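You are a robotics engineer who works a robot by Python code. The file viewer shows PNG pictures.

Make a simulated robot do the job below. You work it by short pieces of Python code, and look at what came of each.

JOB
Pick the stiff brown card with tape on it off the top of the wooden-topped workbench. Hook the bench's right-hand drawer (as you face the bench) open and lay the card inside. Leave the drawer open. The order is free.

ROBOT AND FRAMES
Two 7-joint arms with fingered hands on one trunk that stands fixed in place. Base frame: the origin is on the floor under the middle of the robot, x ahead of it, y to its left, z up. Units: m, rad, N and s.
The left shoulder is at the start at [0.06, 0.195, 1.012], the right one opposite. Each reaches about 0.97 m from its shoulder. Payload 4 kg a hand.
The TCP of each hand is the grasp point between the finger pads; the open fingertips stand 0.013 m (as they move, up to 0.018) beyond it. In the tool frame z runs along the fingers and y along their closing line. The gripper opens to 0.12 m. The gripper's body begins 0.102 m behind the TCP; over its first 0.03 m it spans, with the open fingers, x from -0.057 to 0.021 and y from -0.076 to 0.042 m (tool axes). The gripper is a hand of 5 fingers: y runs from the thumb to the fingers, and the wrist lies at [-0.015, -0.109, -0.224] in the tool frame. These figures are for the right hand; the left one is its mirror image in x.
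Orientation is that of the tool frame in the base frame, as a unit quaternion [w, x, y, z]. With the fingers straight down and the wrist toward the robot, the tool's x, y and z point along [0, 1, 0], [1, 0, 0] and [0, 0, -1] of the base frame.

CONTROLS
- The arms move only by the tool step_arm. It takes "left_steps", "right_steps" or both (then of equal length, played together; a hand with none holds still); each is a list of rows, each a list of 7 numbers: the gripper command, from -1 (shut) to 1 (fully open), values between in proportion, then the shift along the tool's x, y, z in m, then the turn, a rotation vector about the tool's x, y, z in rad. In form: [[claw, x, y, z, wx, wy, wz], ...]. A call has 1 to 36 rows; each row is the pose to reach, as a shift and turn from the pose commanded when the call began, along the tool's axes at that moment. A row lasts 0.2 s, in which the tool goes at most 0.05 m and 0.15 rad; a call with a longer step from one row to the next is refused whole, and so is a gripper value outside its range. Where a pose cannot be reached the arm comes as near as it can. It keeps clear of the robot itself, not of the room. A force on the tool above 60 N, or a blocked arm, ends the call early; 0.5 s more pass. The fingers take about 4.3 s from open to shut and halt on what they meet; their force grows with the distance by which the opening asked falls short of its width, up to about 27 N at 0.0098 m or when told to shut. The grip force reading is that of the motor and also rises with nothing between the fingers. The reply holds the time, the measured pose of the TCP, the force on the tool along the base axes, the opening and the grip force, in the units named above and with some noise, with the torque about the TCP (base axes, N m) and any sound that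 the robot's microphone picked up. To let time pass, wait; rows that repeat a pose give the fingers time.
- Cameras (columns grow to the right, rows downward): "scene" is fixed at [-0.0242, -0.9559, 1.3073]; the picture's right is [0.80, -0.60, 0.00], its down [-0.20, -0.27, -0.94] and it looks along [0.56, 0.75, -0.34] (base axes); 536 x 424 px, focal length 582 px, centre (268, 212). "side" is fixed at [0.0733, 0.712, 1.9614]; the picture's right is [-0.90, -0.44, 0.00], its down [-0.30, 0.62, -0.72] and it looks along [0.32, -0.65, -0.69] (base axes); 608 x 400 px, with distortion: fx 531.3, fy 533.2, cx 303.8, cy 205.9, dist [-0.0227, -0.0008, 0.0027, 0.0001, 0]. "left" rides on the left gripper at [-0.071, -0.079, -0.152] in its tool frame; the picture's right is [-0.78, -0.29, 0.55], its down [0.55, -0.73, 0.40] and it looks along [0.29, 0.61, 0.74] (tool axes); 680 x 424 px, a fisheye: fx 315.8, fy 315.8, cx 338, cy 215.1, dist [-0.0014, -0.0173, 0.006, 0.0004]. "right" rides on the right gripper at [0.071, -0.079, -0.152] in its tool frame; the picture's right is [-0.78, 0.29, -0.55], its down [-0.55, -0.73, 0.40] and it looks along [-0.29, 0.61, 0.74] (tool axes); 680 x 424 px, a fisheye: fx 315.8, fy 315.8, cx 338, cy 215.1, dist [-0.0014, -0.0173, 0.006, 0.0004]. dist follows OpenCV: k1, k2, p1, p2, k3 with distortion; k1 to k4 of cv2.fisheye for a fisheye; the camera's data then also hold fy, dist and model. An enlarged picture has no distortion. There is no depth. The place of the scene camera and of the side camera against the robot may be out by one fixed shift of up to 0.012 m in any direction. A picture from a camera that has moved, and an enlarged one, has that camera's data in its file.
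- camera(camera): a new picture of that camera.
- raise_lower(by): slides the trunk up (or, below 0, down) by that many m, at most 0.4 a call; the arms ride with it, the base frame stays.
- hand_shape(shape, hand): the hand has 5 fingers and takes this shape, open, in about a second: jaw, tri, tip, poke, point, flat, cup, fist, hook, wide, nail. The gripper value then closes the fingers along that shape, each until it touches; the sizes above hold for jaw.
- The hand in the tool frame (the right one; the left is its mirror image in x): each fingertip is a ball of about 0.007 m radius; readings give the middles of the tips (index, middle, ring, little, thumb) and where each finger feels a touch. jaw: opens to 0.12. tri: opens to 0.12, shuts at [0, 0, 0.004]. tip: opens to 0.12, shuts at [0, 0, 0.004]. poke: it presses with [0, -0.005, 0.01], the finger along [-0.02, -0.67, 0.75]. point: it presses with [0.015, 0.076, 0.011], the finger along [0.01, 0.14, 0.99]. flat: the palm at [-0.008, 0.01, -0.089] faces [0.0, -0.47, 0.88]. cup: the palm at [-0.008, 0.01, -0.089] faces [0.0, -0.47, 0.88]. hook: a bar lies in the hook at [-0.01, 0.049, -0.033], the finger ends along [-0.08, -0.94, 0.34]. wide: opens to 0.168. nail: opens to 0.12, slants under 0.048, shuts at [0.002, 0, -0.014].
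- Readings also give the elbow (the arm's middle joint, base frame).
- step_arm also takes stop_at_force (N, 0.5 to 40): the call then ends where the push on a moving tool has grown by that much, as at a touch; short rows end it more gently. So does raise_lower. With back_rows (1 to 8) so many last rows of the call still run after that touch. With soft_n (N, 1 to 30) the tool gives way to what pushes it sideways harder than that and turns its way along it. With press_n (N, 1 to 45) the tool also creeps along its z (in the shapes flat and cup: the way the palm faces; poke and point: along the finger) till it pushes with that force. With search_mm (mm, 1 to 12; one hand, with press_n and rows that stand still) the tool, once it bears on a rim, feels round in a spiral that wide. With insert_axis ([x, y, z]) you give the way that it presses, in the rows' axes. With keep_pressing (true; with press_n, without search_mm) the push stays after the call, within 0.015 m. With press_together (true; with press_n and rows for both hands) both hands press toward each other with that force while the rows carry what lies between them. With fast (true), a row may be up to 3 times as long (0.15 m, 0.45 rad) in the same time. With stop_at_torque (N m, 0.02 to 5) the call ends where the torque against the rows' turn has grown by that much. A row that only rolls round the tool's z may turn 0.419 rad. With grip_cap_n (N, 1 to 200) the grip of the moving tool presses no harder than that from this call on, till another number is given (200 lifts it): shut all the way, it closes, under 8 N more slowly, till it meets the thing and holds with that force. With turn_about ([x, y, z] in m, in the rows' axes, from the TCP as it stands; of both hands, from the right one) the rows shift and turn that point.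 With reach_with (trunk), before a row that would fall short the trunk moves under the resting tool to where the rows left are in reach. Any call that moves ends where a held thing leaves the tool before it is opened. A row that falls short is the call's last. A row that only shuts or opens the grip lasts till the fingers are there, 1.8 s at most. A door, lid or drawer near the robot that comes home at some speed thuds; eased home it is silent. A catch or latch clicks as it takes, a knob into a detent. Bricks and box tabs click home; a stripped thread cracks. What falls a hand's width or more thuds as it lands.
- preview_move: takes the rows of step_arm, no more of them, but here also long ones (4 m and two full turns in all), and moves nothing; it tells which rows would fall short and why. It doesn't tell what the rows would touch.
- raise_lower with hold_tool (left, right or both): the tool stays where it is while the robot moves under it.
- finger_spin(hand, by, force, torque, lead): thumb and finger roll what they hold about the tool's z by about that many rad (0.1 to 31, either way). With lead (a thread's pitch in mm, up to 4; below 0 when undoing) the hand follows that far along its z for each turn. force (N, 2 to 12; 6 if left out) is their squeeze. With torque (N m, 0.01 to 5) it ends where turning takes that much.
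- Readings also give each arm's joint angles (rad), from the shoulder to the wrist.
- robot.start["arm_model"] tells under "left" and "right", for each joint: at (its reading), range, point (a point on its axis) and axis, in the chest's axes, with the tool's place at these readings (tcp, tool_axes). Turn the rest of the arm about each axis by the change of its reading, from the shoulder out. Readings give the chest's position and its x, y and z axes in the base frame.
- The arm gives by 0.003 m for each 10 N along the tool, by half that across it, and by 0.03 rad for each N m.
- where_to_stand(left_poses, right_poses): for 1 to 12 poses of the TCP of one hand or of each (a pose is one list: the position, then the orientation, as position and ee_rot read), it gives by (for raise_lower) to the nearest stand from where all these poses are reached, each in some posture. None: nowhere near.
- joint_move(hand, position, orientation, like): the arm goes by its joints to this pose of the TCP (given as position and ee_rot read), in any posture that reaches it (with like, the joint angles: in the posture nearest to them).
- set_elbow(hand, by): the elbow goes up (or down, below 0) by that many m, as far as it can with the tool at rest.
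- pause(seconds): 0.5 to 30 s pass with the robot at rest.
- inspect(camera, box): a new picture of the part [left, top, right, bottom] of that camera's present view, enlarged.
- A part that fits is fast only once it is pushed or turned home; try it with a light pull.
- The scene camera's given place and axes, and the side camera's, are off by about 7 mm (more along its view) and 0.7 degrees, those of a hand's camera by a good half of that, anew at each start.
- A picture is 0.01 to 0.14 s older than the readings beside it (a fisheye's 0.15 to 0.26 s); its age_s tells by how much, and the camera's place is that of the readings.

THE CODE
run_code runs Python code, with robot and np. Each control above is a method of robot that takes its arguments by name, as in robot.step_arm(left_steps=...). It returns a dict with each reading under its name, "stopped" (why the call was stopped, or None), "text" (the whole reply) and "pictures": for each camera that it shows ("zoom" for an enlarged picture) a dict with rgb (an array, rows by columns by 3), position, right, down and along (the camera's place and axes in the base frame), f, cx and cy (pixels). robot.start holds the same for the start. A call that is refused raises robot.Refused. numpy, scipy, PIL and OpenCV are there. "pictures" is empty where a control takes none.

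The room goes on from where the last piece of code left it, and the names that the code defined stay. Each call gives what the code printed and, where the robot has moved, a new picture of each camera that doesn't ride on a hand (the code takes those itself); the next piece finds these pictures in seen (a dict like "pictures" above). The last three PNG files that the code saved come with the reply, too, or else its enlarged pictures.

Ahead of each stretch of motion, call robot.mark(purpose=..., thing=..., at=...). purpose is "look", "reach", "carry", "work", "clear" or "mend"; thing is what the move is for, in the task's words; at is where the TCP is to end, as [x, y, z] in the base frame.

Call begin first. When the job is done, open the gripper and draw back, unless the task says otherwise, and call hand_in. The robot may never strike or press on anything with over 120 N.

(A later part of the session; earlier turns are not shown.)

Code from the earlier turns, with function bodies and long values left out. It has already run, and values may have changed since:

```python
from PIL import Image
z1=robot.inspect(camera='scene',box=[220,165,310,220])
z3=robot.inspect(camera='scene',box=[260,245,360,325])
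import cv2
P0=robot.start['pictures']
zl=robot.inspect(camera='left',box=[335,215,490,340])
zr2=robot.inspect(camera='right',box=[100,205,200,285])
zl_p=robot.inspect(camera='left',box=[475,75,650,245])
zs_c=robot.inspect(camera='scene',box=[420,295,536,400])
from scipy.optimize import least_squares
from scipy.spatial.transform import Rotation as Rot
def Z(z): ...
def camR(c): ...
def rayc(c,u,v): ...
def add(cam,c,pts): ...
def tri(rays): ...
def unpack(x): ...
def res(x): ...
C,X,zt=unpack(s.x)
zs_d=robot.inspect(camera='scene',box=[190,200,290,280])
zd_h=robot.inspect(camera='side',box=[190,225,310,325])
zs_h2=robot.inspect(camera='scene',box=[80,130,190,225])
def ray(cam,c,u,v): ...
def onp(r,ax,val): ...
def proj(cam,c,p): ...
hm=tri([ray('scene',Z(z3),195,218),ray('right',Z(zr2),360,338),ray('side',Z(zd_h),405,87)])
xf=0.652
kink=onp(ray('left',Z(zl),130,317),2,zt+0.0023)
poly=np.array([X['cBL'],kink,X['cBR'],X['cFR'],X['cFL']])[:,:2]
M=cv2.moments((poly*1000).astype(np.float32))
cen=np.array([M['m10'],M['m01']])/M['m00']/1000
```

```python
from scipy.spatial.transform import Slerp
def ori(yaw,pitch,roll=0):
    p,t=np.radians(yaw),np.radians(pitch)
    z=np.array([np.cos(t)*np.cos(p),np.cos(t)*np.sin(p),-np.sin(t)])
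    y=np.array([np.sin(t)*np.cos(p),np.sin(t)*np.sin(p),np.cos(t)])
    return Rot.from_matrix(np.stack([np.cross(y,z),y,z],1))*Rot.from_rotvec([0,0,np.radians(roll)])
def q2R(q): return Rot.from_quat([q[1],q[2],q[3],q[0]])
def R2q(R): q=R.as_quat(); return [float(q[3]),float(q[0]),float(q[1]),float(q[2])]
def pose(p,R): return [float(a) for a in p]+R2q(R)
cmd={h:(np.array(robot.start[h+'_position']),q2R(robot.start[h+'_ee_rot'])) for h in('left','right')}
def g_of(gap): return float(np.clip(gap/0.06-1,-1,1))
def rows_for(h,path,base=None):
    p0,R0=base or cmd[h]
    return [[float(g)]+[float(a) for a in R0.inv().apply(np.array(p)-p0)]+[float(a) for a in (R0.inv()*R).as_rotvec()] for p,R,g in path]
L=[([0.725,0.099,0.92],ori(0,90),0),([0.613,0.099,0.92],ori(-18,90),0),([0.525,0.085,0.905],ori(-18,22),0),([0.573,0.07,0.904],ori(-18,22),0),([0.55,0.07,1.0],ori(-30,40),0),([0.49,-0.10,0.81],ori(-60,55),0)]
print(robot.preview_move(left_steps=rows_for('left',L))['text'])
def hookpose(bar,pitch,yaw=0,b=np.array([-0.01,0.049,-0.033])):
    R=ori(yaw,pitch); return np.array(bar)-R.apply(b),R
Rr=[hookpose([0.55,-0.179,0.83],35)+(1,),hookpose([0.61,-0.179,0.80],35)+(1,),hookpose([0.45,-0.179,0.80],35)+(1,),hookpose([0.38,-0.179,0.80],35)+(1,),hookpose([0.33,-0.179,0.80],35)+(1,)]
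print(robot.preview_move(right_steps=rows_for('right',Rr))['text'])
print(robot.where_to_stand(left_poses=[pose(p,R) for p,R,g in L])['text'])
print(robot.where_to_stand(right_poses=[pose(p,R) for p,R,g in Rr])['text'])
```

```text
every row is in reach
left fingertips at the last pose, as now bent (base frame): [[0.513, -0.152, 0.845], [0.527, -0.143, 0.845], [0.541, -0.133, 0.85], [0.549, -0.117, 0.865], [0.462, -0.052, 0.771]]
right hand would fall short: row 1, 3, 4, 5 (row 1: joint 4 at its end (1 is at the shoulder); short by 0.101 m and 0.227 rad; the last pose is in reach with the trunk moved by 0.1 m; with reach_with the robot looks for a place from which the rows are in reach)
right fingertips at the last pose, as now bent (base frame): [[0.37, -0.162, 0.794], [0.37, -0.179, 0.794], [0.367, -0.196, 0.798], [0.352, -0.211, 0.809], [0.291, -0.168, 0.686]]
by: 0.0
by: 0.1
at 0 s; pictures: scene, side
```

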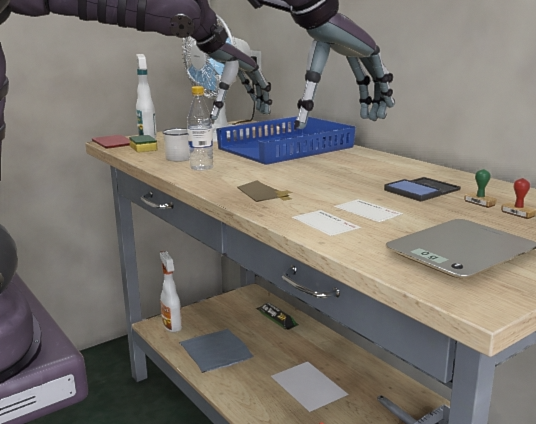

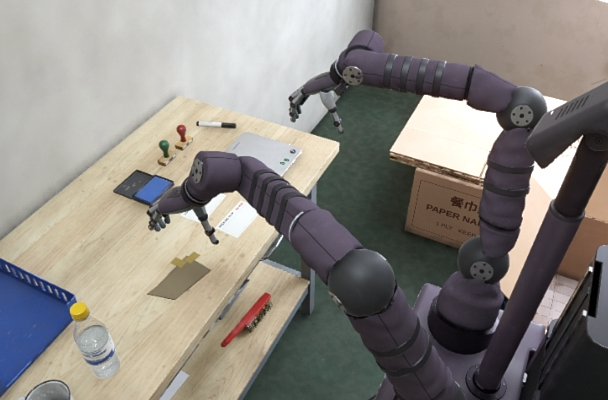

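```python
AM=robot.start['arm_model']
def fk(h,q,chest=np.array([0.0013,-0.0002,1.011])):
    m=AM[h]; R=np.eye(3); t=np.zeros(3); pts=[]
    for i in range(7):
        p=np.array(m['point'][i]); a=np.array(m['axis'][i]); a=a/np.linalg.norm(a)
        pts.append(R@p+t+chest)
        Ri=Rot.from_rotvec(a*(q[i]-m['at'][i])).as_matrix()
        t=t+R@(p-Ri@p); R=R@Ri
    T=np.array(m['tool_axes']).T
    return R@np.array(m['tcp'])+t+chest, Rot.from_matrix(R@T), np.array(pts)
def ik(h,p,R,q0,dz=0,w=0.01):
    lo,hi=np.array(AM[h]['range']).T; ch=np.array([0.0013,-0.0002,1.011+dz]); q0=np.clip(q0,lo+0.031,hi-0.031)
    def f(q):
        pp,RR,_=fk(h,q,ch); return np.concatenate([(pp-p)*3,(RR*R.inv()).as_rotvec(),w*(q-q0)])
    s=least_squares(f,q0,bounds=(lo+0.03,hi-0.03),max_nfev=60); pp,RR,pts=fk(h,s.x,ch)
    return s.x,np.linalg.norm(pp-p),(RR*R.inv()).magnitude(),pts
for q4 in (0.035,1,2,2.566):
    q=np.array(AM['right']['at']);q[3]=q4; pts=fk('right',q)[2]; print(q4,np.linalg.norm(pts[5]-pts[1]))
def interp(a,b,n):
    s=Slerp([0,1],Rot.concatenate([a[1],b[1]]))
    return [(np.array(a[0])*(1-t)+np.array(b[0])*t,s(t),a[2]*(1-t)+b[2]*t) for t in np.linspace(0,1,n+1)[1:]]
def simpath(h,way,q,dz=0,start=None,n=6):
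    cur=start or cmd[h]+(1,); q=np.array(q)
    for w in way:
        worst=0
        for p,R,g in interp(cur,w,n): q,e,er,pts=ik(h,p,R,q,dz); worst=max(worst,e)
        cur=w; print(np.round(w[0],3),'q',q.round(2),'err %.3f %.3f worst %.3f'%(e,er,worst),'elbow',pts[3].round(2),'wrist',pts[5].round(2))
    return q
simpath('left',L,AM['left']['at'])
for pitch in (35,50):
  for dz in (0,0.1):
    print(pitch,dz)
    simpath('right',[hookpose([x,-0.179,z],pitch)+(1,) for x,z in((0.55,0.83),(0.61,0.8),(0.45,0.8),(0.38,0.8),(0.33,0.8))],AM['right']['at'],dz)
```

```text
0.035 0.7107018176704003
1 0.6719840932510418
2 0.47203056422934564
2.566 0.30495950506085967
[0.725 0.099 0.92 ] q [-0.39  0.66 -0.15  1.64 -0.93  0.45  0.95] err 0.000 0.000 worst 0.000 elbow [0.29 0.2  1.28] wrist [0.62 0.11 1.14]
[0.613 0.099 0.92 ] q [-0.37  0.37 -0.12  2.06 -0.99  0.25  0.77] err 0.000 0.000 worst 0.000 elbow [0.21 0.25 1.33] wrist [0.51 0.15 1.14]
[0.525 0.085 0.905] q [ 1.73  2.03  1.28  2.54 -2.83  0.32  0.42] err 0.057 0.265 worst 0.057 elbow [0.05 0.43 0.75] wrist [0.34 0.29 0.91]
[0.573 0.07  0.904] q [ 1.52  2.03  1.4   2.45 -2.83  0.44  0.48] err 0.057 0.282 worst 0.058 elbow [0.11 0.43 0.75] wrist [0.38 0.27 0.94]
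[0.55 0.07 1.  ] q [ 1.22  1.62  1.56  2.54 -2.83  0.86  1.01] err 0.011 0.017 worst 0.049 elbow [0.22 0.49 0.89] wrist [0.36 0.21 1.06]
[ 0.49 -0.1   0.81] q [ 1.01  1.73  1.12  2.39 -2.75  0.63  0.72] err 0.000 0.000 worst 0.010 elbow [0.27 0.43 0.85] wrist [0.39 0.1  0.93]
35 0
[ 0.549 -0.169  0.771] q [-1.67 -1.44 -1.77  2.5  -2.83  0.95  1.2 ] err 0.103 0.478 worst 0.103 elbow [ 0.13 -0.53  0.93] wrist [ 0.37 -0.27  1.  ]
[ 0.609 -0.169  0.741] q [-1.82 -1.44 -1.84  2.27 -2.83  0.86  1.22] err 0.099 0.511 worst 0.102 elbow [ 0.18 -0.52  0.93] wrist [ 0.44 -0.26  0.97]
[ 0.449 -0.169  0.741] q [-1.07 -1.44 -1.95  2.54 -2.83  0.16  0.82] err 0.122 0.539 worst 0.122 elbow [-0.08 -0.51  0.93] wrist [ 0.27 -0.39  0.9 ]
[ 0.379 -0.169  0.741] q [-1.52 -1.44 -2.54  2.54 -1.21 -1.13 -1.18] err 0.106 0.127 worst 0.106 elbow [ 0.06 -0.53  0.91] wrist [ 0.22 -0.26  0.71]
[ 0.329 -0.169  0.741] q [-1.04 -1.44 -2.54  2.54 -1.77 -0.75 -0.79] err 0.123 0.223 worst 0.123 elbow [-0.1  -0.5   0.92] wrist [ 0.15 -0.33  0.71]
35 0.1
[ 0.549 -0.169  0.771] q [ 2.12  2.03  0.94  2.28 -2.83  0.03  0.2 ] err 0.086 0.365 worst 0.086 elbow [-0.07 -0.39  0.85] wrist [ 0.28 -0.34  0.83]
[ 0.609 -0.169  0.741] q [ 1.79  2.03  1.12  2.04 -2.83  0.09  0.37] err 0.082 0.420 worst 0.085 elbow [ 0.03 -0.43  0.85] wrist [ 0.38 -0.35  0.83]
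[ 0.449 -0.169  0.741] q [ 1.86  1.82  0.58  2.48 -1.25 -0.95 -1.52] err 0.000 0.000 worst 0.085 elbow [-0.02 -0.46  0.89] wrist [ 0.2  -0.18  0.78]
[ 0.379 -0.169  0.741] q [ 1.42  1.58  0.22  2.54 -1.34 -1.58 -1.34] err 0.003 0.006 worst 0.003 elbow [ 0.12 -0.51  0.95] wrist [ 0.13 -0.18  0.78]
[ 0.329 -0.169  0.741] q [ 1.13  1.61 -0.04  2.54 -1.41 -1.98 -1.32] err 0.008 0.017 worst 0.008 elbow [ 0.21 -0.48  0.96] wrist [ 0.08 -0.18  0.77]
50 0
[ 0.534 -0.169  0.773] q [-1.79 -1.44 -1.85  2.54 -2.83  1.21  1.31] err 0.065 0.306 worst 0.065 elbow [ 0.17 -0.52  0.93] wrist [ 0.37 -0.22  1.  ]
[ 0.594 -0.169  0.743] q [-1.91 -1.44 -1.92  2.31 -2.83  1.09  1.33] err 0.062 0.329 worst 0.065 elbow [ 0.21 -0.51  0.94] wrist [ 0.43 -0.22  0.97]
[ 0.434 -0.169  0.743] q [-1.54 -1.44 -1.93  2.54 -2.83  0.87  1.18] err 0.108 0.396 worst 0.108 elbow [ 0.08 -0.54  0.92] wrist [ 0.35 -0.29  0.95]
[ 0.364 -0.169  0.743] q [-2.22 -1.44 -2.54  2.54 -0.44 -1.79 -1.26] err 0.134 0.084 worst 0.134 elbow [ 0.29 -0.45  0.94] wrist [ 0.24 -0.14  0.76]
[ 0.314 -0.169  0.743] q [-2.22 -1.44 -2.54  2.54 -0.38 -1.78 -1.25] err 0.172 0.100 worst 0.172 elbow [ 0.29 -0.45  0.94] wrist [ 0.23 -0.14  0.76]
50 0.1
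[ 0.534 -0.169  0.773] q [ 1.91  2.03  1.12  2.37 -2.83  0.58  0.45] err 0.069 0.329 worst 0.069 elbow [-0.01 -0.42  0.85] wrist [ 0.33 -0.32  0.92]
[ 0.594 -0.169  0.743] q [ 1.66  2.03  1.21  2.14 -2.83  0.57  0.53] err 0.066 0.347 worst 0.069 elbow [ 0.07 -0.43  0.85] wrist [ 0.41 -0.32  0.9 ]
[ 0.434 -0.169  0.743] q [ 2.22  2.03  0.88  2.45 -2.83  0.42  0.25] err 0.064 0.330 worst 0.074 elbow [-0.1  -0.38  0.86] wrist [ 0.26 -0.32  0.87]
[ 0.364 -0.169  0.743] q [ 2.22  2.03  0.88  2.53 -2.83  0.58  0.27] err 0.093 0.364 worst 0.093 elbow [-0.1  -0.38  0.86] wrist [ 0.25 -0.31  0.9 ]
[ 0.314 -0.169  0.743] q [ 2.22  1.87  0.84  2.54 -2.83  0.46  0.35] err 0.112 0.423 worst 0.112 elbow [-0.12 -0.41  0.9 ] wrist [ 0.23 -0.32  0.89]
at 0 s; pictures: none, as the robot has not moved
```

```python
def sols(h,p,R,dz,n=30,seed=0):
    rng=np.random.default_rng(seed); lo,hi=np.array(AM[h]['range']).T; out=[]
    for i in range(n):
        q0=rng.uniform(lo,hi)*0.6; q0[3]=2.0
        q,e,er,pts=ik(h,np.array(p),R,q0,dz,w=0.003)
        if e<0.002 and er<0.01: out.append((min(np.min(q-lo),np.min(hi-q)),q,pts))
    out.sort(key=lambda a:a[2][3][1]); return out
for dz in (0,0.12):
  for nm,h,(p,R) in (('prepinch','left',([0.53,0.08,0.905],ori(-10,22))),('hook','right',hookpose([0.55,-0.179,0.83],40)),('pulled','right',hookpose([0.37,-0.179,0.80],40,10))):
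    print(nm,dz)
    for m,q,pts in sols(h,p,R,dz,14): print('   %.2f'%m,q.round(2),pts[3].round(2),pts[5].round(2))
def dense(start,way,n):
    out=[];cur=start
    for w,k in zip(way,n): out+=interp(cur,w,k);cur=w
    return out
print(robot.preview_move(left_steps=rows_for('left',dense(cmd['left']+(1,),L,[4,4,12,3,4,8])))['text'])
```

```text
prepinch 0
   0.03 [ 1.92 -1.44  2.37  2.48  0.72 -1.73  0.66] [ 0.21 -0.1   1.14] [0.29 0.14 0.89]
   0.03 [-0.8   1.01 -0.42  2.54  0.39 -1.98  0.12] [0.29 0.05 1.24] [0.29 0.14 0.89]
   0.03 [-0.8   1.01 -0.42  2.54  0.39 -1.98  0.12] [0.29 0.05 1.24] [0.29 0.14 0.89]
   0.03 [-0.8   1.01 -0.42  2.54  0.39 -1.98  0.12] [0.29 0.05 1.24] [0.29 0.14 0.89]
   0.03 [-0.8   1.01 -0.42  2.54  0.39 -1.98  0.11] [0.29 0.05 1.24] [0.29 0.14 0.89]
   0.03 [-0.8   1.01 -0.42  2.54  0.39 -1.98  0.11] [0.29 0.05 1.24] [0.29 0.14 0.89]
   0.03 [-0.8   1.01 -0.42  2.54  0.39 -1.98  0.11] [0.29 0.05 1.24] [0.29 0.14 0.89]
   0.03 [-0.8   1.01 -0.42  2.54  0.39 -1.98  0.11] [0.29 0.05 1.24] [0.29 0.14 0.89]
   0.03 [-0.8   1.01 -0.42  2.54  0.39 -1.98  0.11] [0.29 0.05 1.24] [0.29 0.14 0.89]
   0.03 [-0.8   1.01 -0.41  2.54  0.39 -1.98  0.11] [0.29 0.05 1.24] [0.29 0.14 0.89]
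   0.03 [-0.8   1.01 -0.41  2.54  0.39 -1.98  0.11] [0.29 0.05 1.24] [0.29 0.14 0.89]
hook 0
   0.03 [ 0.65  0.98  0.6   2.54 -0.22 -1.68 -0.89] [ 0.32 -0.41  1.11] [ 0.3  -0.18  0.83]
   0.03 [ 0.65  0.98  0.6   2.54 -0.22 -1.68 -0.88] [ 0.32 -0.41  1.11] [ 0.3  -0.18  0.83]
   0.03 [ 0.62  0.97  0.58  2.53 -0.21 -1.69 -0.86] [ 0.32 -0.41  1.12] [ 0.3  -0.18  0.83]
   0.04 [ 0.56  0.96  0.52  2.53 -0.18 -1.71 -0.81] [ 0.33 -0.39  1.13] [ 0.3  -0.18  0.83]
   0.04 [ 0.46  0.94  0.44  2.52 -0.15 -1.73 -0.74] [ 0.34 -0.37  1.14] [ 0.3  -0.18  0.83]
   0.05 [ 0.39  0.93  0.38  2.52 -0.12 -1.75 -0.68] [ 0.34 -0.35  1.15] [ 0.3  -0.18  0.83]
   0.07 [ 0.09  0.92  0.12  2.49  0.01 -1.79 -0.45] [ 0.36 -0.28  1.18] [ 0.3  -0.18  0.83]
   0.07 [ 0.09  0.92  0.12  2.49  0.01 -1.79 -0.44] [ 0.36 -0.28  1.18] [ 0.3  -0.18  0.83]
   0.10 [-0.23  0.99 -0.15  2.46  0.16 -1.81 -0.17] [ 0.37 -0.19  1.19] [ 0.3  -0.18  0.83]
pulled 0
prepinch 0.12
   0.03 [ 0.48  1.22  0.41  2.49 -0.67 -1.98 -0.99] [0.37 0.36 1.17] [0.29 0.14 0.89]
   0.03 [ 0.48  1.22  0.41  2.49 -0.67 -1.98 -0.99] [0.37 0.36 1.17] [0.29 0.14 0.89]
   0.03 [ 0.48  1.22  0.41  2.49 -0.67 -1.98 -0.99] [0.37 0.36 1.17] [0.29 0.14 0.89]
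   0.03 [ 0.48  1.22  0.41  2.49 -0.67 -1.98 -0.99] [0.37 0.36 1.17] [0.29 0.14 0.89]
   0.06 [ 0.58  1.25  0.47  2.5  -0.73 -1.91 -1.07] [0.36 0.39 1.15] [0.29 0.14 0.89]
   0.05 [ 0.78  1.32  0.59  2.51 -0.84 -1.75 -1.2 ] [0.32 0.43 1.1 ] [0.29 0.14 0.89]
   0.05 [ 0.88  1.37  0.65  2.52 -0.88 -1.67 -1.26] [0.3  0.45 1.08] [0.29 0.14 0.89]
   0.05 [ 0.93  1.4   0.67  2.52 -0.91 -1.62 -1.29] [0.29 0.46 1.07] [0.29 0.14 0.89]
   0.03 [ 1.46  1.83  0.89  2.53 -1.03 -1.01 -1.63] [0.12 0.47 0.91] [0.29 0.14 0.89]
   0.04 [ 1.01  1.45  0.71  2.52 -0.94 -1.54 -1.34] [0.27 0.47 1.05] [0.29 0.14 0.89]
hook 0.12
   0.22 [ 1.12  1.48  0.67  2.34 -0.7  -1.43 -1.25] [ 0.24 -0.48  1.03] [ 0.3  -0.18  0.83]
   0.23 [ 1.    1.42  0.6   2.34 -0.65 -1.52 -1.16] [ 0.27 -0.47  1.06] [ 0.3  -0.18  0.83]
   0.23 [ 0.93  1.39  0.56  2.33 -0.62 -1.57 -1.1 ] [ 0.29 -0.46  1.07] [ 0.3  -0.18  0.83]
   0.24 [ 0.86  1.36  0.51  2.33 -0.59 -1.62 -1.04] [ 0.3  -0.45  1.09] [ 0.3  -0.18  0.83]
   0.25 [ 0.62  1.3   0.36  2.31 -0.46 -1.76 -0.85] [ 0.35 -0.4   1.12] [ 0.3  -0.18  0.83]
   0.15 [ 0.38  1.27  0.19  2.28 -0.3  -1.86 -0.64] [ 0.39 -0.33  1.15] [ 0.3  -0.18  0.83]
   0.14 [ 0.34  1.28  0.16  2.27 -0.27 -1.87 -0.6 ] [ 0.39 -0.32  1.16] [ 0.3  -0.18  0.83]
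   0.08 [ 0.07  1.31 -0.04  2.23 -0.06 -1.93 -0.34] [ 0.41 -0.24  1.17] [ 0.3  -0.18  0.83]
   0.08 [-0.11  1.37 -0.17  2.2   0.09 -1.93 -0.15] [ 0.41 -0.17  1.18] [ 0.3  -0.18  0.83]
   0.03 [-0.48  1.55 -0.77  2.28 -2.83  1.85 -2.56] [ 0.38 -0.06  1.16] [ 0.3  -0.18  0.83]
   0.24 [-0.6   1.66 -0.51  2.12  0.55 -1.77  0.41] [ 0.36 -0.    1.14] [ 0.3  -0.18  0.83]
pulled 0.12
   0.03 [ 0.8   1.46 -0.07  2.54 -1.1  -1.98 -1.04] [ 0.3  -0.44  1.05] [ 0.13 -0.23  0.8 ]
   0.03 [ 0.8   1.46 -0.07  2.54 -1.1  -1.98 -1.04] [ 0.3  -0.44  1.05] [ 0.13 -0.23  0.8 ]
   0.03 [ 0.8   1.46 -0.07  2.54 -1.1  -1.98 -1.04] [ 0.3  -0.44  1.05] [ 0.13 -0.23  0.8 ]
   0.03 [ 0.8   1.46 -0.07  2.54 -1.1  -1.98 -1.04] [ 0.3  -0.44  1.05] [ 0.13 -0.23  0.8 ]
   0.03 [ 0.8   1.46 -0.07  2.54 -1.1  -1.98 -1.04] [ 0.3  -0.44  1.05] [ 0.13 -0.23  0.8 ]
   0.03 [ 0.8   1.46 -0.07  2.54 -1.1  -1.98 -1.04] [ 0.3  -0.44  1.05] [ 0.13 -0.23  0.8 ]
   0.03 [ 0.8   1.46 -0.07  2.54 -1.1  -1.98 -1.04] [ 0.3  -0.44  1.05] [ 0.13 -0.23  0.8 ]
   0.03 [ 0.8   1.46 -0.07  2.54 -1.1  -1.98 -1.04] [ 0.3  -0.44  1.05] [ 0.13 -0.23  0.8 ]
   0.03 [ 0.8   1.46 -0.07  2.54 -1.1  -1.98 -1.04] [ 0.3  -0.44  1.05] [ 0.13 -0.23  0.8 ]
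every row is in reach
left fingertips at the last pose, as now bent (base frame): [[0.513, -0.152, 0.845], [0.527, -0.143, 0.845], [0.541, -0.133, 0.85], [0.549, -0.117, 0.865], [0.462, -0.052, 0.771]]
at 0 s; pictures: scene, side
```

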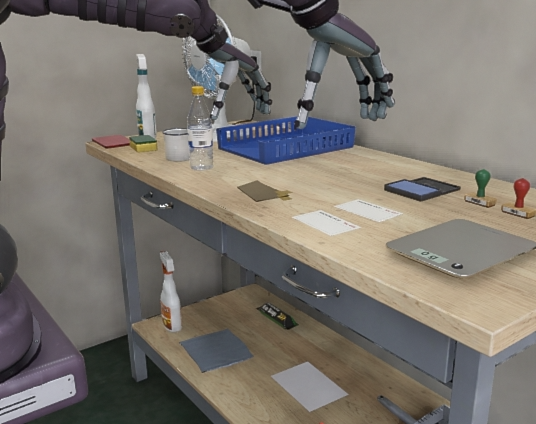

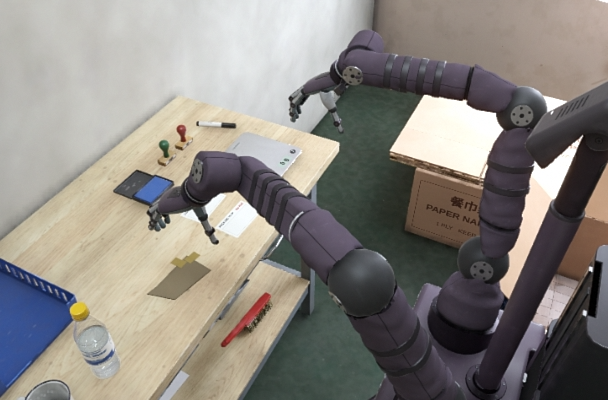

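```python
def best(h,p,R,dz,q0):
    lo,hi=np.array(AM[h]['range']).T; ch=np.array([0.0013,-0.0002,1.011+dz])
    def f(q):
        pp,RR,_=fk(h,q,ch); m=np.minimum(q-lo,hi-q)
        return np.concatenate([(pp-p)*30,10*(RR*R.inv()).as_rotvec(),0.1*np.exp(-m/0.25)])
    s=least_squares(f,q0,max_nfev=100); q=s.x; pp,RR,pts=fk(h,q,ch)
    return np.minimum(q-lo,hi-q).min(),q,pts,np.linalg.norm(pp-p)
for dz in (0,0.15):
  for yaw in (15,-15,-30,-40):
    for pitch in (15,25):
        R=ori(yaw,pitch); p=np.array([0.575,0.07,0.904])-0.04*np.array([np.cos(np.radians(yaw)),np.sin(np.radians(yaw)),0])
        for q0 in ([-1.2,1.2,-0.9,2.4,0.7,-1.4,0.9],):
            m,q,pts,e=best('left',p,R,dz,np.array(q0)); print(dz,yaw,pitch,'%.2f'%m,q.round(2),pts[3].round(2),pts[5].round(2),'%.4f'%e)
for dz in (0.1,0.15):
  for yaw in (0,15,30):
    for pitch in (30,45):
        p,R=hookpose([0.37,-0.179,0.80],pitch,yaw)
        m,q,pts,e=best('right',p,R,dz,np.array([1.2,1.5,0.3,2.4,-1,-1.5,-1.2])); print(dz,yaw,pitch,'%.2f'%m,q.round(2),pts[3].round(2),pts[5].round(2),'%.4f'%e)
```

```text
0 15 15 0.38 [-1.44  1.47 -0.73  2.18  1.35 -1.38  0.19] [ 0.13 -0.13  1.14] [0.3  0.01 0.86] 0.0000
0 15 25 0.31 [-1.48  1.32 -0.76  2.25  1.27 -1.21  0.12] [ 0.12 -0.11  1.19] [0.29 0.01 0.9 ] 0.0000
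0 -15 15 0.20 [-1.26  1.78 -0.89  2.37  0.9  -1.73  0.97] [ 0.19 -0.13  1.03] [0.3  0.16 0.86] 0.0000
0 -15 25 0.09 [-1.32  1.71 -0.94  2.48  0.69 -1.63  0.98] [ 0.18 -0.14  1.06] [0.3  0.16 0.9 ] 0.0001
0 -30 15 0.04 [-1.07  1.98 -1.08  2.3   0.81 -1.96  1.28] [ 0.24 -0.1   0.95] [0.34 0.22 0.86] 0.0001
0 -30 25 0.06 [-1.1   1.92 -1.14  2.41  0.57 -1.95  1.27] [ 0.24 -0.11  0.98] [0.33 0.23 0.9 ] 0.0001
0 -40 15 -0.07 [-0.93  2.1  -1.24  2.19  0.82 -2.08  1.46] [ 0.27 -0.07  0.91] [0.37 0.26 0.86] 0.0002
0 -40 25 -0.08 [-0.94  2.07 -1.31  2.29  0.6  -2.09  1.46] [ 0.27 -0.08  0.92] [0.36 0.27 0.9 ] 0.0003
0.15 15 15 0.30 [-1.16  1.76 -0.51  1.88  1.39 -1.62  0.23] [ 0.21 -0.12  1.17] [0.3  0.01 0.86] 0.0000
0.15 15 25 0.44 [-1.16  1.62 -0.49  1.99  1.3  -1.49  0.22] [ 0.21 -0.12  1.22] [0.29 0.01 0.9 ] 0.0000
0.15 -15 15 0.08 [-1.02  1.98 -0.68  2.03  1.   -1.9   0.79] [ 0.24 -0.1   1.09] [0.3  0.16 0.86] 0.0001
0.15 -15 25 0.19 [-1.05  1.87 -0.67  2.17  0.84 -1.82  0.78] [ 0.24 -0.11  1.13] [0.3  0.16 0.9 ] 0.0000
0.15 -30 15 -0.06 [-0.9   2.11 -0.86  1.98  0.87 -2.07  1.01] [ 0.26 -0.07  1.04] [0.34 0.22 0.86] 0.0002
0.15 -30 25 -0.01 [-0.93  2.04 -0.87  2.12  0.69 -2.02  0.99] [ 0.26 -0.08  1.07] [0.33 0.23 0.9 ] 0.0002
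0.15 -40 15 -0.15 [-0.79  2.19 -1.01  1.9   0.82 -2.16  1.13] [ 0.28 -0.04  1.01] [0.37 0.26 0.86] 0.0005
0.15 -40 25 -0.13 [-0.83  2.14 -1.03  2.03  0.63 -2.14  1.11] [ 0.28 -0.05  1.03] [0.36 0.27 0.9 ] 0.0004
0.1 0 30 0.07 [ 1.58  1.64  0.21  2.49 -1.53 -1.46 -1.33] [ 0.06 -0.5   0.94] [ 0.13 -0.18  0.76] 0.0001
0.1 0 45 -0.10 [ 1.33  1.49  0.25  2.67 -1.09 -1.64 -1.37] [ 0.15 -0.51  0.99] [ 0.12 -0.18  0.82] 0.0003
0.1 15 30 0.09 [ 1.52  1.46  0.19  2.47 -1.61 -1.3  -1.1 ] [ 0.08 -0.53  0.99] [ 0.14 -0.25  0.76] 0.0001
0.1 15 45 -0.09 [ 1.06  1.28  0.07  2.65 -1.14 -1.6  -1.1 ] [ 0.23 -0.5   1.07] [ 0.13 -0.25  0.82] 0.0003
0.1 30 30 0.16 [ 1.62  1.37  0.27  2.41 -1.86 -1.02 -0.79] [ 0.05 -0.54  1.02] [ 0.16 -0.31  0.76] 0.0000
0.1 30 45 -0.03 [ 0.92  1.13 -0.09  2.59 -1.32 -1.47 -0.88] [ 0.26 -0.49  1.13] [ 0.16 -0.31  0.82] 0.0002
0.15 0 30 0.24 [ 1.56  1.72  0.18  2.33 -1.55 -1.49 -1.25] [ 0.07 -0.49  0.96] [ 0.13 -0.18  0.76] 0.0000
0.15 0 45 0.04 [ 1.44  1.59  0.23  2.52 -1.17 -1.52 -1.35] [ 0.12 -0.51  1.  ] [ 0.12 -0.18  0.82] 0.0001
0.15 15 30 0.25 [ 1.49  1.56  0.15  2.31 -1.64 -1.34 -1.04] [ 0.09 -0.51  1.01] [ 0.14 -0.25  0.76] 0.0000
0.15 15 45 0.06 [ 1.23  1.39  0.11  2.51 -1.23 -1.44 -1.12] [ 0.18 -0.51  1.07] [ 0.13 -0.25  0.82] 0.0001
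0.15 30 30 0.31 [ 1.46  1.45  0.15  2.25 -1.82 -1.19 -0.79] [ 0.1  -0.53  1.05] [ 0.16 -0.31  0.76] 0.0000
0.15 30 45 0.11 [ 1.11  1.26  0.    2.45 -1.39 -1.32 -0.9 ] [ 0.21 -0.51  1.12] [ 0.16 -0.31  0.82] 0.0001
at 0 s; pictures: none, as the robot has not moved
```

```python
for dz in (0,0.15):
  for yaw in (0,-15,-30,-45):
    for pitch in (12,22):
        R=ori(yaw,pitch); p=np.array([0.575,0.07,0.904])-0.04*np.array([np.cos(np.radians(yaw)),np.sin(np.radians(yaw)),0])
        m,q,pts,e=best('left',p,R,dz,np.array([0.9,1.3,0.7,2.4,-0.9,-1.5,-1.2])); print(dz,yaw,pitch,'%.2f'%m,q.round(2),pts[3].round(2),pts[5].round(2),'%.4f'%e)
for yaw in (10,0,-15,-30):
    R=ori(yaw,15); p1=np.array([0.575,0.07,0.904]); p=p1-0.04*np.array([np.cos(np.radians(yaw)),np.sin(np.radians(yaw)),0])
    LL=[L[0],L[1],(p,R,0),(p1,R,0)]
    print(yaw,robot.preview_move(left_steps=rows_for('left',dense(cmd['left']+(1,),LL,[4,4,12,3])))['text'].split('\n')[0])
```

```text
0 0 12 -0.05 [ 0.97  1.55  0.97  2.62 -0.92 -1.68 -1.67] [0.28 0.45 0.9 ] [0.29 0.08 0.84] 0.0002
0 0 22 -0.08 [ 0.82  1.35  1.08  2.65 -0.49 -1.83 -1.55] [0.32 0.43 0.99] [0.29 0.08 0.89] 0.0003
0 -15 12 -0.06 [ 0.83  1.1   0.77  2.63 -0.83 -1.69 -1.13] [0.3  0.45 1.06] [0.31 0.16 0.84] 0.0002
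0 -15 22 -0.06 [ 0.01  0.75  0.22  2.63 -0.21 -1.92 -0.54] [0.33 0.27 1.23] [0.3  0.16 0.89] 0.0003
0 -30 12 -0.00 [ 0.78  0.88  0.57  2.57 -1.03 -1.56 -0.72] [0.28 0.44 1.13] [0.34 0.22 0.84] 0.0001
0 -30 22 -0.04 [ 0.15  0.66  0.07  2.61 -0.68 -1.72 -0.41] [0.3  0.31 1.24] [0.33 0.23 0.89] 0.0002
0 -45 12 0.14 [ 0.96  0.88  0.62  2.43 -1.38 -1.3  -0.4 ] [0.24 0.48 1.12] [0.39 0.28 0.84] 0.0000
0 -45 22 0.08 [ 0.52  0.63  0.23  2.48 -1.15 -1.44 -0.26] [0.27 0.39 1.22] [0.38 0.28 0.89] 0.0001
0.15 0 12 0.25 [ 1.04  1.76  0.62  2.32 -1.29 -1.65 -1.47] [0.25 0.43 0.97] [0.29 0.08 0.84] 0.0000
0.15 0 22 0.14 [ 1.02  1.7   0.72  2.42 -1.02 -1.63 -1.53] [0.26 0.43 1.  ] [0.29 0.08 0.89] 0.0000
0.15 -15 12 0.23 [ 1.08  1.56  0.57  2.34 -1.33 -1.46 -1.17] [0.24 0.47 1.03] [0.31 0.16 0.84] 0.0000
0.15 -15 22 0.12 [ 0.98  1.42  0.62  2.44 -1.02 -1.48 -1.19] [0.27 0.47 1.09] [0.3  0.16 0.89] 0.0001
0.15 -30 12 0.29 [ 1.09  1.41  0.53  2.28 -1.47 -1.3  -0.83] [0.24 0.49 1.08] [0.34 0.22 0.84] 0.0000
0.15 -30 22 0.18 [ 0.91  1.21  0.48  2.38 -1.17 -1.36 -0.83] [0.28 0.47 1.16] [0.33 0.23 0.89] 0.0000
0.15 -45 12 0.43 [ 1.1   1.35  0.53  2.14 -1.73 -1.19 -0.44] [0.24 0.5  1.1 ] [0.39 0.28 0.84] 0.0000
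0.15 -45 22 0.32 [ 1.01  1.18  0.5   2.25 -1.51 -1.12 -0.48] [0.25 0.49 1.16] [0.38 0.28 0.89] 0.0000
10 every row is in reach
0 every row is in reach
-15 every row is in reach
-30 every row is in reach
at 0 s; pictures: scene, side
```

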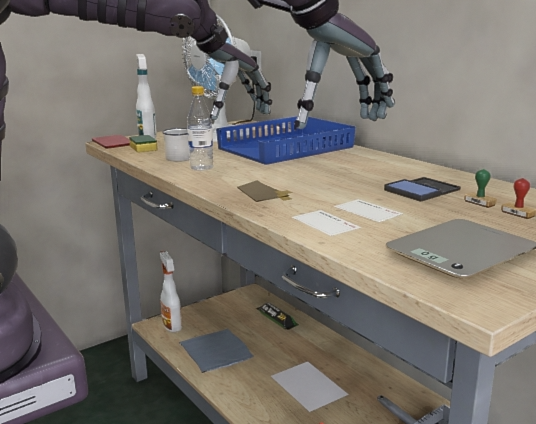

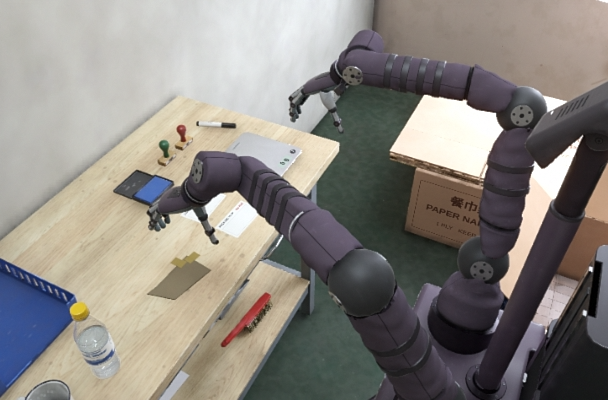

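```python
robot.mark(purpose='reach',thing='stiff brown card with tape on it',at=[0.722,0.095,0.917])
r=robot.raise_lower(by=0.14,hold_tool='both')
print(r['text'])
r=robot.hand_shape(shape='tri',hand='left')
print(r['text'])
```

```text
time_s: 2.7
left_position: [0.6721, 0.0899, 1.093]
left_ee_rot: [0.001, 0.707, 0.707, -0.001]
left_wrist_force: [0.4, -1.0, 0.3]
left_ft_torque: [-0.03, -0.02, 0.02]
left_finger_gap: 0.1198
left_finger_force: 0.0
left_shape: jaw
left_fingertips: [[-0.0056, 0.0671, 0.0049], [0.0115, 0.0667, 0.0048], [0.0278, 0.0681, 0.0002], [0.0423, 0.0693, -0.0179], [0.0005, -0.067, 0.0021]]
left_joint angles: [-0.464, 0.485, -0.162, 1.836, -1.011, 0.478, 1.061]
left_elbow: [0.2427, 0.2171, 1.4557]
right_position: [0.5575, -0.3325, 1.1526]
right_ee_rot: [-0.001, 0.708, 0.707, -0.001]
right_wrist_force: [-0.2, 0.6, -0.5]
right_ft_torque: [0.0, 0.0, 0.02]
right_finger_gap: 0.1198
right_finger_force: 0.1
right_shape: jaw
right_fingertips: [[0.0064, 0.0675, 0.0053], [-0.0104, 0.0669, 0.0047], [-0.0277, 0.0681, -0.0002], [-0.0435, 0.0686, -0.0178], [-0.0002, -0.0669, 0.0026]]
right_joint angles: [-0.024, 0.0, -0.051, 2.016, -0.559, 0.511, 0.264]
right_elbow: [0.0986, -0.3158, 1.4818]
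trunk travel left (down, up): [-0.574, 0.016]
chest position: [0.0021, -0.0013, 1.1516]
chest axes: [[1.0, 0.0, -0.0018], [0.0, 1.0, 0.0006], [0.0018, -0.0006, 1.0]]
time_s: 3.6
left_position: [0.6721, 0.0899, 1.0934]
left_ee_rot: [0.002, 0.707, 0.707, 0.0]
left_wrist_force: [0.8, 0.2, 0.5]
left_ft_torque: [0.01, 0.02, -0.01]
left_finger_gap: 0.1199
left_finger_force: 0.0
left_shape: tri
left_fingertips: [[-0.0089, 0.067, 0.005], [0.0094, 0.0681, 0.0044], [0.0229, -0.0117, -0.0586], [0.038, -0.0121, -0.068], [0.0003, -0.0671, 0.0009]]
left_joint angles: [-0.464, 0.485, -0.162, 1.834, -1.011, 0.478, 1.061]
left_elbow: [0.2401, 0.2207, 1.4584]
right_position: [0.5574, -0.3325, 1.1531]
right_ee_rot: [-0.001, 0.708, 0.707, -0.001]
right_wrist_force: [0.6, -0.2, 0.6]
right_ft_torque: [-0.01, -0.02, -0.03]
right_finger_gap: 0.1198
right_finger_force: 0.0
right_shape: jaw
right_fingertips: [[0.0064, 0.0675, 0.0053], [-0.0104, 0.0669, 0.0047], [-0.0277, 0.0681, -0.0002], [-0.0435, 0.0686, -0.0178], [-0.0002, -0.0669, 0.0026]]
right_joint angles: [-0.024, 0.0, -0.051, 2.016, -0.559, 0.511, 0.262]
right_elbow: [0.0977, -0.3152, 1.4816]
trunk travel left (down, up): [-0.574, 0.016]
chest position: [0.0021, -0.0014, 1.1516]
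chest axes: [[1.0, 0.0, -0.0017], [0.0, 1.0, 0.0006], [0.0017, -0.0006, 1.0]]
at 4 s; pictures: scene, side
```

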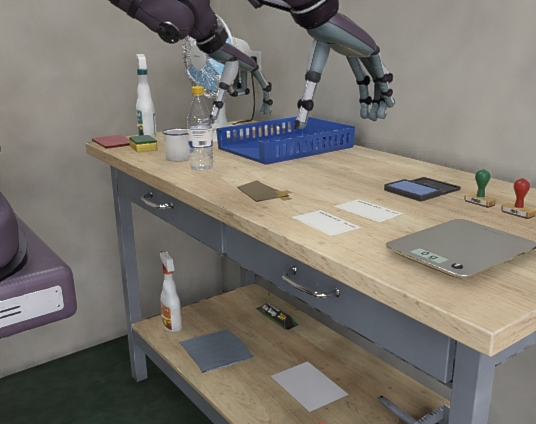

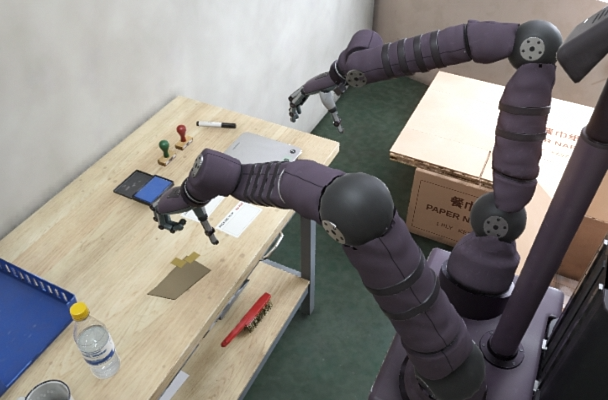

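```python
last=r
def sync(r,hands=('left','right')):
    for h in hands: cmd[h]=(np.array(r[h+'_position']),q2R(r[h+'_ee_rot']))
sync(r)
o,d=ray('scene',P0['scene'],82,354); o2,d2=ray('scene',P0['scene'],71,267)
print('platform corner now',tri([(o+[0,0,0.1406],d),(o2,d2)]))
def pv(h,way,n,start=None):
    t=robot.preview_move(**{h+'_steps':rows_for(h,dense(start or cmd[h]+(1,),way,n))})['text']; return t.split('\n')[0]
for yaw in (-15,-25,-35):
    R=ori(yaw,15); p1=np.array([0.575,0.07,0.904]); p=p1-0.045*np.array([np.cos(np.radians(yaw)),np.sin(np.radians(yaw)),0])
    LL=[([0.729,0.099,0.92],ori(-5,90),0),([0.617,0.099,0.92],ori(-25,90),0),(p,R,0),(p1,R,0)]
    print(yaw,pv('left',LL,[4,4,12,3]))
for pitch in (25,35,45):
  for yaw in (0,15,30):
    W=[hookpose([0.53,-0.179,0.83],pitch)+(1,),hookpose([0.61,-0.179,0.80],pitch)+(1,),hookpose([0.33,-0.179,0.80],pitch,yaw)+(1,)]
    print(pitch,yaw,pv('right',W,[14,2,14]))
```

```text
platform corner now [ 0.1864 -0.1959  0.9691]
-15 every row is in reach
-25 every row is in reach
-35 every row is in reach
25 0 right hand would fall short: row 23, 24, 25, 26, 27, 28, 29, 30 (row 23: joint 2, 6 at its end (1 is at the shoulder); short by 0.007 m and 0.0 rad; another posture of the arm reaches the last pose; with reach_with the robot looks for a place from which the rows are in reach)
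25 15 right hand would fall short: row 22, 23, 24, 25, 26, 27, 28, 29, 30 (row 22: joint 2, 6 at its end (1 is at the shoulder); short by 0.016 m and 0.017 rad; another posture of the arm reaches the last pose; with reach_with the robot looks for a place from which the rows are in reach)
25 30 right hand would fall short: row 21, 22, 23, 24, 25, 26, 27, 28, 29, 30 (row 21: joint 2, 6 at its end (1 is at the shoulder); short by 0.016 m and 0.035 rad; another posture of the arm reaches the last pose; with reach_with the robot looks for a place from which the rows are in reach)
35 0 right hand would fall short: row 26, 27, 28, 29, 30 (row 26: joint 2, 6 at its end (1 is at the shoulder); short by 0.006 m and 0.0 rad; another posture of the arm reaches the last pose; with reach_with the robot looks for a place from which the rows are in reach)
35 15 right hand would fall short: row 24, 25, 26, 27, 28, 29, 30 (row 24: joint 2, 6 at its end (1 is at the shoulder); short by 0.011 m and 0.017 rad; another posture of the arm reaches the last pose; with reach_with the robot looks for a place from which the rows are in reach)
35 30 right hand would fall short: row 23, 24, 25, 26, 27, 28, 29, 30 (row 23: joint 2, 6 at its end (1 is at the shoulder); short by 0.022 m and 0.035 rad; another posture of the arm reaches the last pose; with reach_with the robot looks for a place from which the rows are in reach)
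45 0 right hand would fall short: row 27, 28, 29, 30 (row 27: the arm would meet the robot's body; short by 0.012 m and 0.0 rad; another posture of the arm reaches the last pose; with reach_with the robot looks for a place from which the rows are in reach)
45 15 right hand would fall short: row 26, 27, 28, 29, 30 (row 26: joint 2, 6 at its end (1 is at the shoulder); short by 0.011 m and 0.017 rad; another posture of the arm reaches the last pose; with reach_with the robot looks for a place from which the rows are in reach)
45 30 right hand would fall short: row 25, 26, 27, 28, 29, 30 (row 25: the arm would meet the robot's body; short by 0.017 m and 0.035 rad; another posture of the arm reaches the last pose; with reach_with the robot looks for a place from which the rows are in reach)
at 4 s; pictures: scene, side
```

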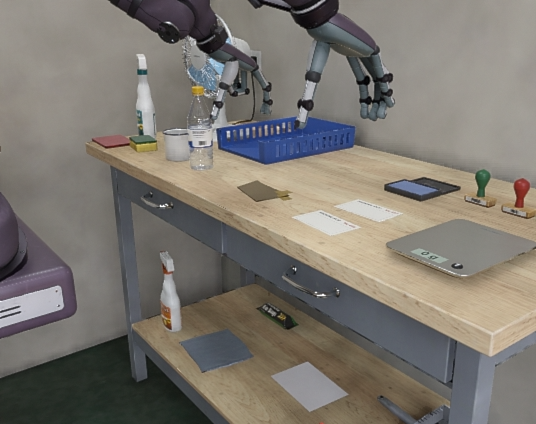

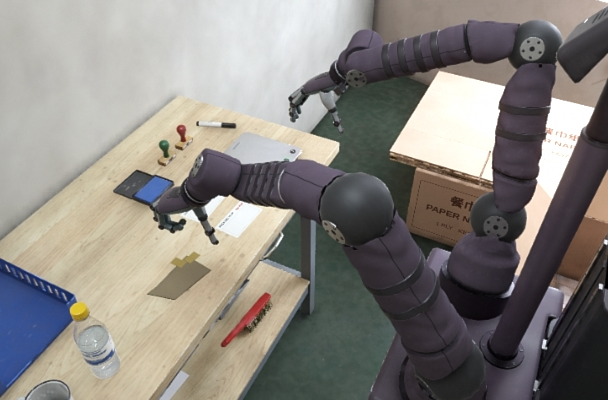

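```python
def show(r,h):
    ks=['position','ee_rot','wrist_force','ft_torque','finger_gap','finger_force','fingertips','joint angles','elbow']
    print('stopped:',r['stopped'])
    o='right' if h=='left' else 'left'
    print('\n'.join(l for l in r['text'].split('\n') if not l.startswith(o+'_') and not l.startswith('chest axes')))
def go(h,path,**kw):
    global last
    r=robot.step_arm(**{h+'_steps':rows_for(h,path)},**kw); last=r
    if r['stopped'] or any(k in kw for k in('press_n','soft_n')): sync(r,(h,))
    else: cmd[h]=(np.array(path[-1][0],float),path[-1][1])
    show(r,h); return r
def ease(t): return t*t*(3-2*t)
def line(a,b,n,e=ease):
    s=Slerp([0,1],Rot.concatenate([a[1],b[1]])); out=[]
    for t in np.linspace(0,1,n+1)[1:]:
        u=min(1,e(t)); out.append((np.array(a[0])*(1-u)+np.array(b[0])*u,s(u),a[2]*(1-t)+b[2]*t))
    return out
gs=g_of(0.018)
robot.mark(purpose='reach',thing='stiff brown card with tape on it',at=[0.729,0.098,0.918])
r=go('left',line(cmd['left']+(0.9,),([0.729,0.098,0.94],ori(-5,90),gs),17))
pl=robot.camera(camera='left')['pictures']['left']
Image.fromarray(pl['rgb']).resize((1360,848),Image.LANCZOS).save('l.png')
a=robot.inspect(camera='scene',box=[220,140,320,220]); Image.fromarray(Z(a)['rgb']).save('s.png')
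b=robot.inspect(camera='side',box=[120,220,240,310]); Image.fromarray(Z(b)['rgb']).save('d.png')
```

```text
stopped: None
time_s: 8.4
left_position: [0.7275, 0.0995, 0.9413]
left_ee_rot: [-0.001, 0.738, 0.675, -0.001]
left_wrist_force: [0.0, -0.3, -0.7]
left_ft_torque: [-0.01, -0.01, 0.01]
left_finger_gap: 0.0176
left_finger_force: 0.1
left_shape: tri
left_fingertips: [[-0.0073, 0.0165, 0.005], [0.0091, 0.0156, 0.0056], [0.0234, -0.0096, -0.0653], [0.0375, -0.0111, -0.0738], [0.0, -0.0168, 0.0038]]
left_joint angles: [-0.478, 0.857, -0.445, 1.73, -1.189, 0.059, 1.241]
left_elbow: [0.3224, 0.1542, 1.3819]
left joints allow a turn about the tool's z of: [0.175, -1.92]
trunk travel left (down, up): [-0.574, 0.016]
chest position: [0.0024, -0.0015, 1.1516]
at 8 s; pictures: scene, side, l.png, s.png, d.png
```

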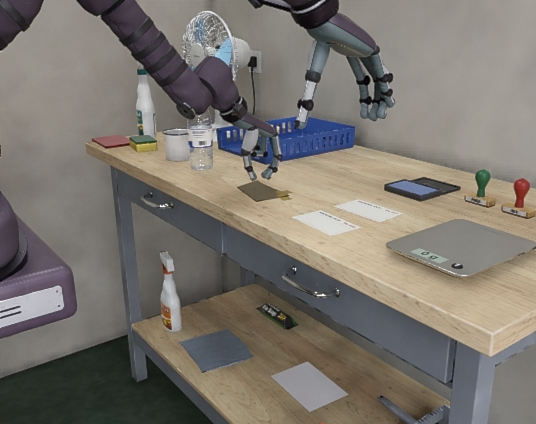

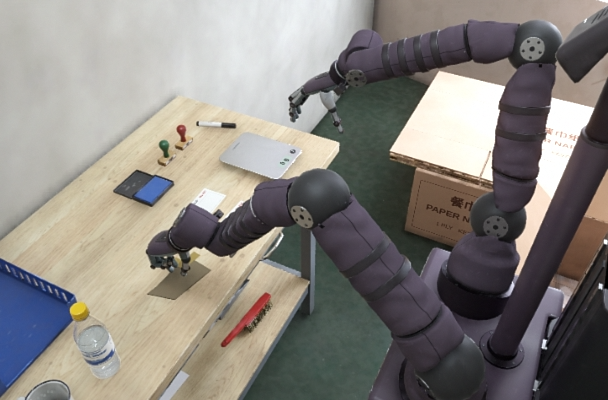

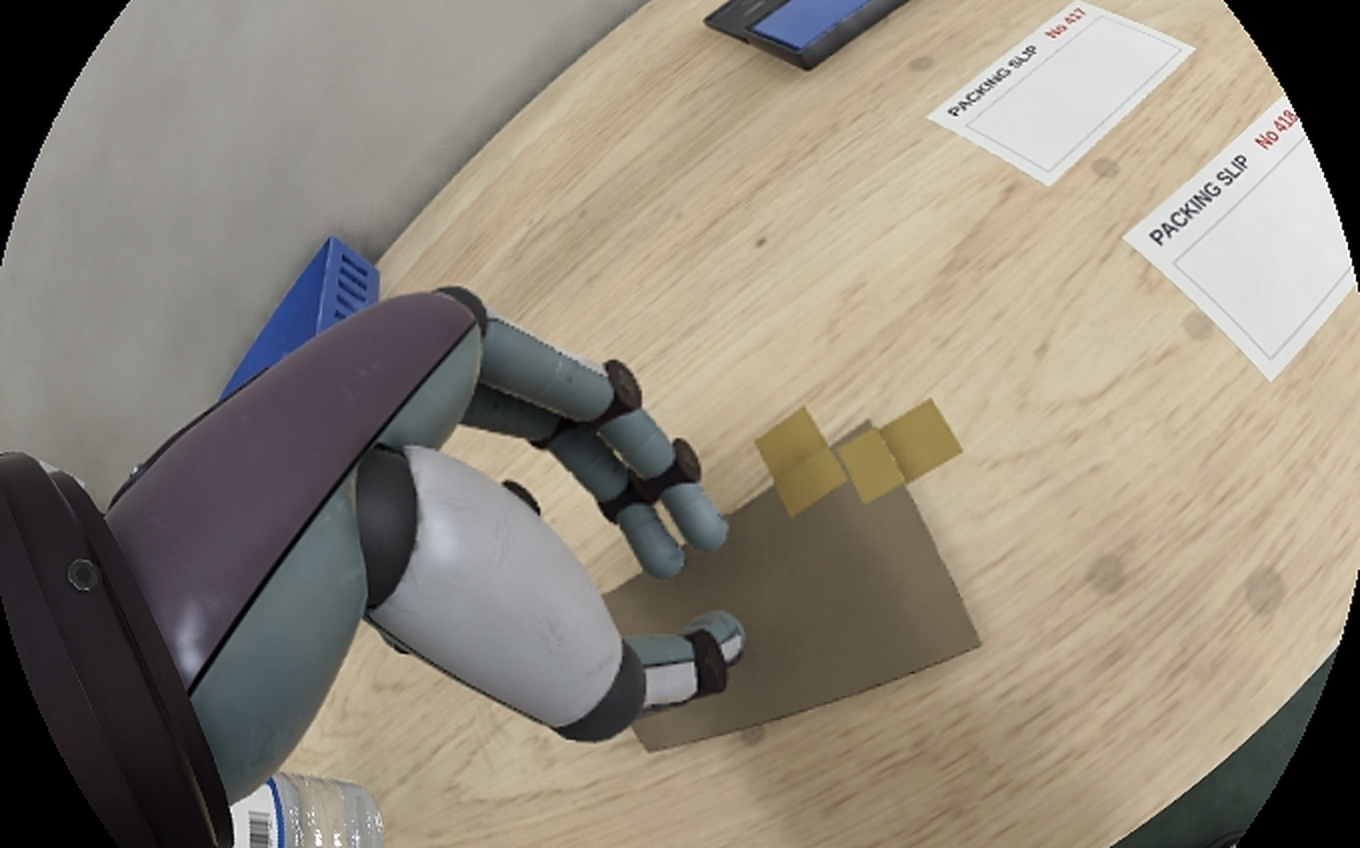

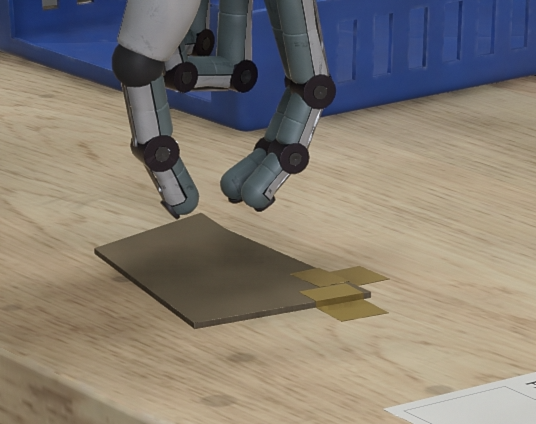

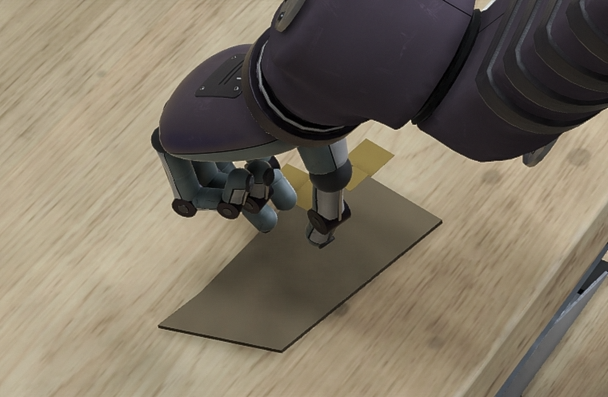

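```python
a=robot.inspect(camera='scene',box=[240,160,284,190]); 
im=Z(a)['rgb'].copy()
p,R=np.array(last['left_position']),q2R(last['left_ee_rot'])
for t in last['left_fingertips']:
    w=p+R.apply(t); uv=proj('scene',Z(a),w); rad=0.007*Z(a)['f']/np.linalg.norm(w-Z(a)['position'])
    print(w,uv,rad); cv2.circle(im,(int(uv[0]),int(uv[1])),int(rad),(255,0,0),1)
Image.fromarray(im).resize((1072,848),Image.LANCZOS).save('s.png')
b=robot.inspect(camera='left',box=[290,210,400,350]); im=Z(b)['rgb'].copy()
for t in last['left_fingertips']:
    w=p+R.apply(t); uv=proj('left',Z(b),w); rad=0.007*Z(b)['f']/np.linalg.norm(w-Z(b)['position'])
    cv2.circle(im,(int(uv[0]),int(uv[1])),int(rad),(255,0,0),1)
Image.fromarray(im).save('l.png')
c_=robot.inspect(camera='right',box=[45,45,100,95]); Image.fromarray(Z(c_)['rgb']).save('r.png')
for n in ('cFL','cFR','cBR','t1a','aBL','bTL'): print(n,proj('left',pl,X[n])*2)
```

```text
[0.7433 0.0908 0.9363] [347.5845 238.3984] 36.79465376765426
[0.7438 0.1072 0.9357] [299.1471 222.6755] 36.43708533043779
[0.7202 0.1237 1.0066] [ 141.9017 -136.0659] 36.91850585549302
[0.72   0.1378 1.0151] [  97.2749 -192.661 ] 36.661672312344386
[0.7108 0.101  0.9375] [177.3539 249.8619] 37.08354637400352
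cFL [648.0063 751.3581]
cFR [981.2997 644.1504]
cBR [870.2365 418.2296]
t1a [963.7375 450.2963]
aBL [1269.8904  381.4712]
bTL [926.8822 116.4694]
at 8 s; pictures: s.png, l.png, r.png
```

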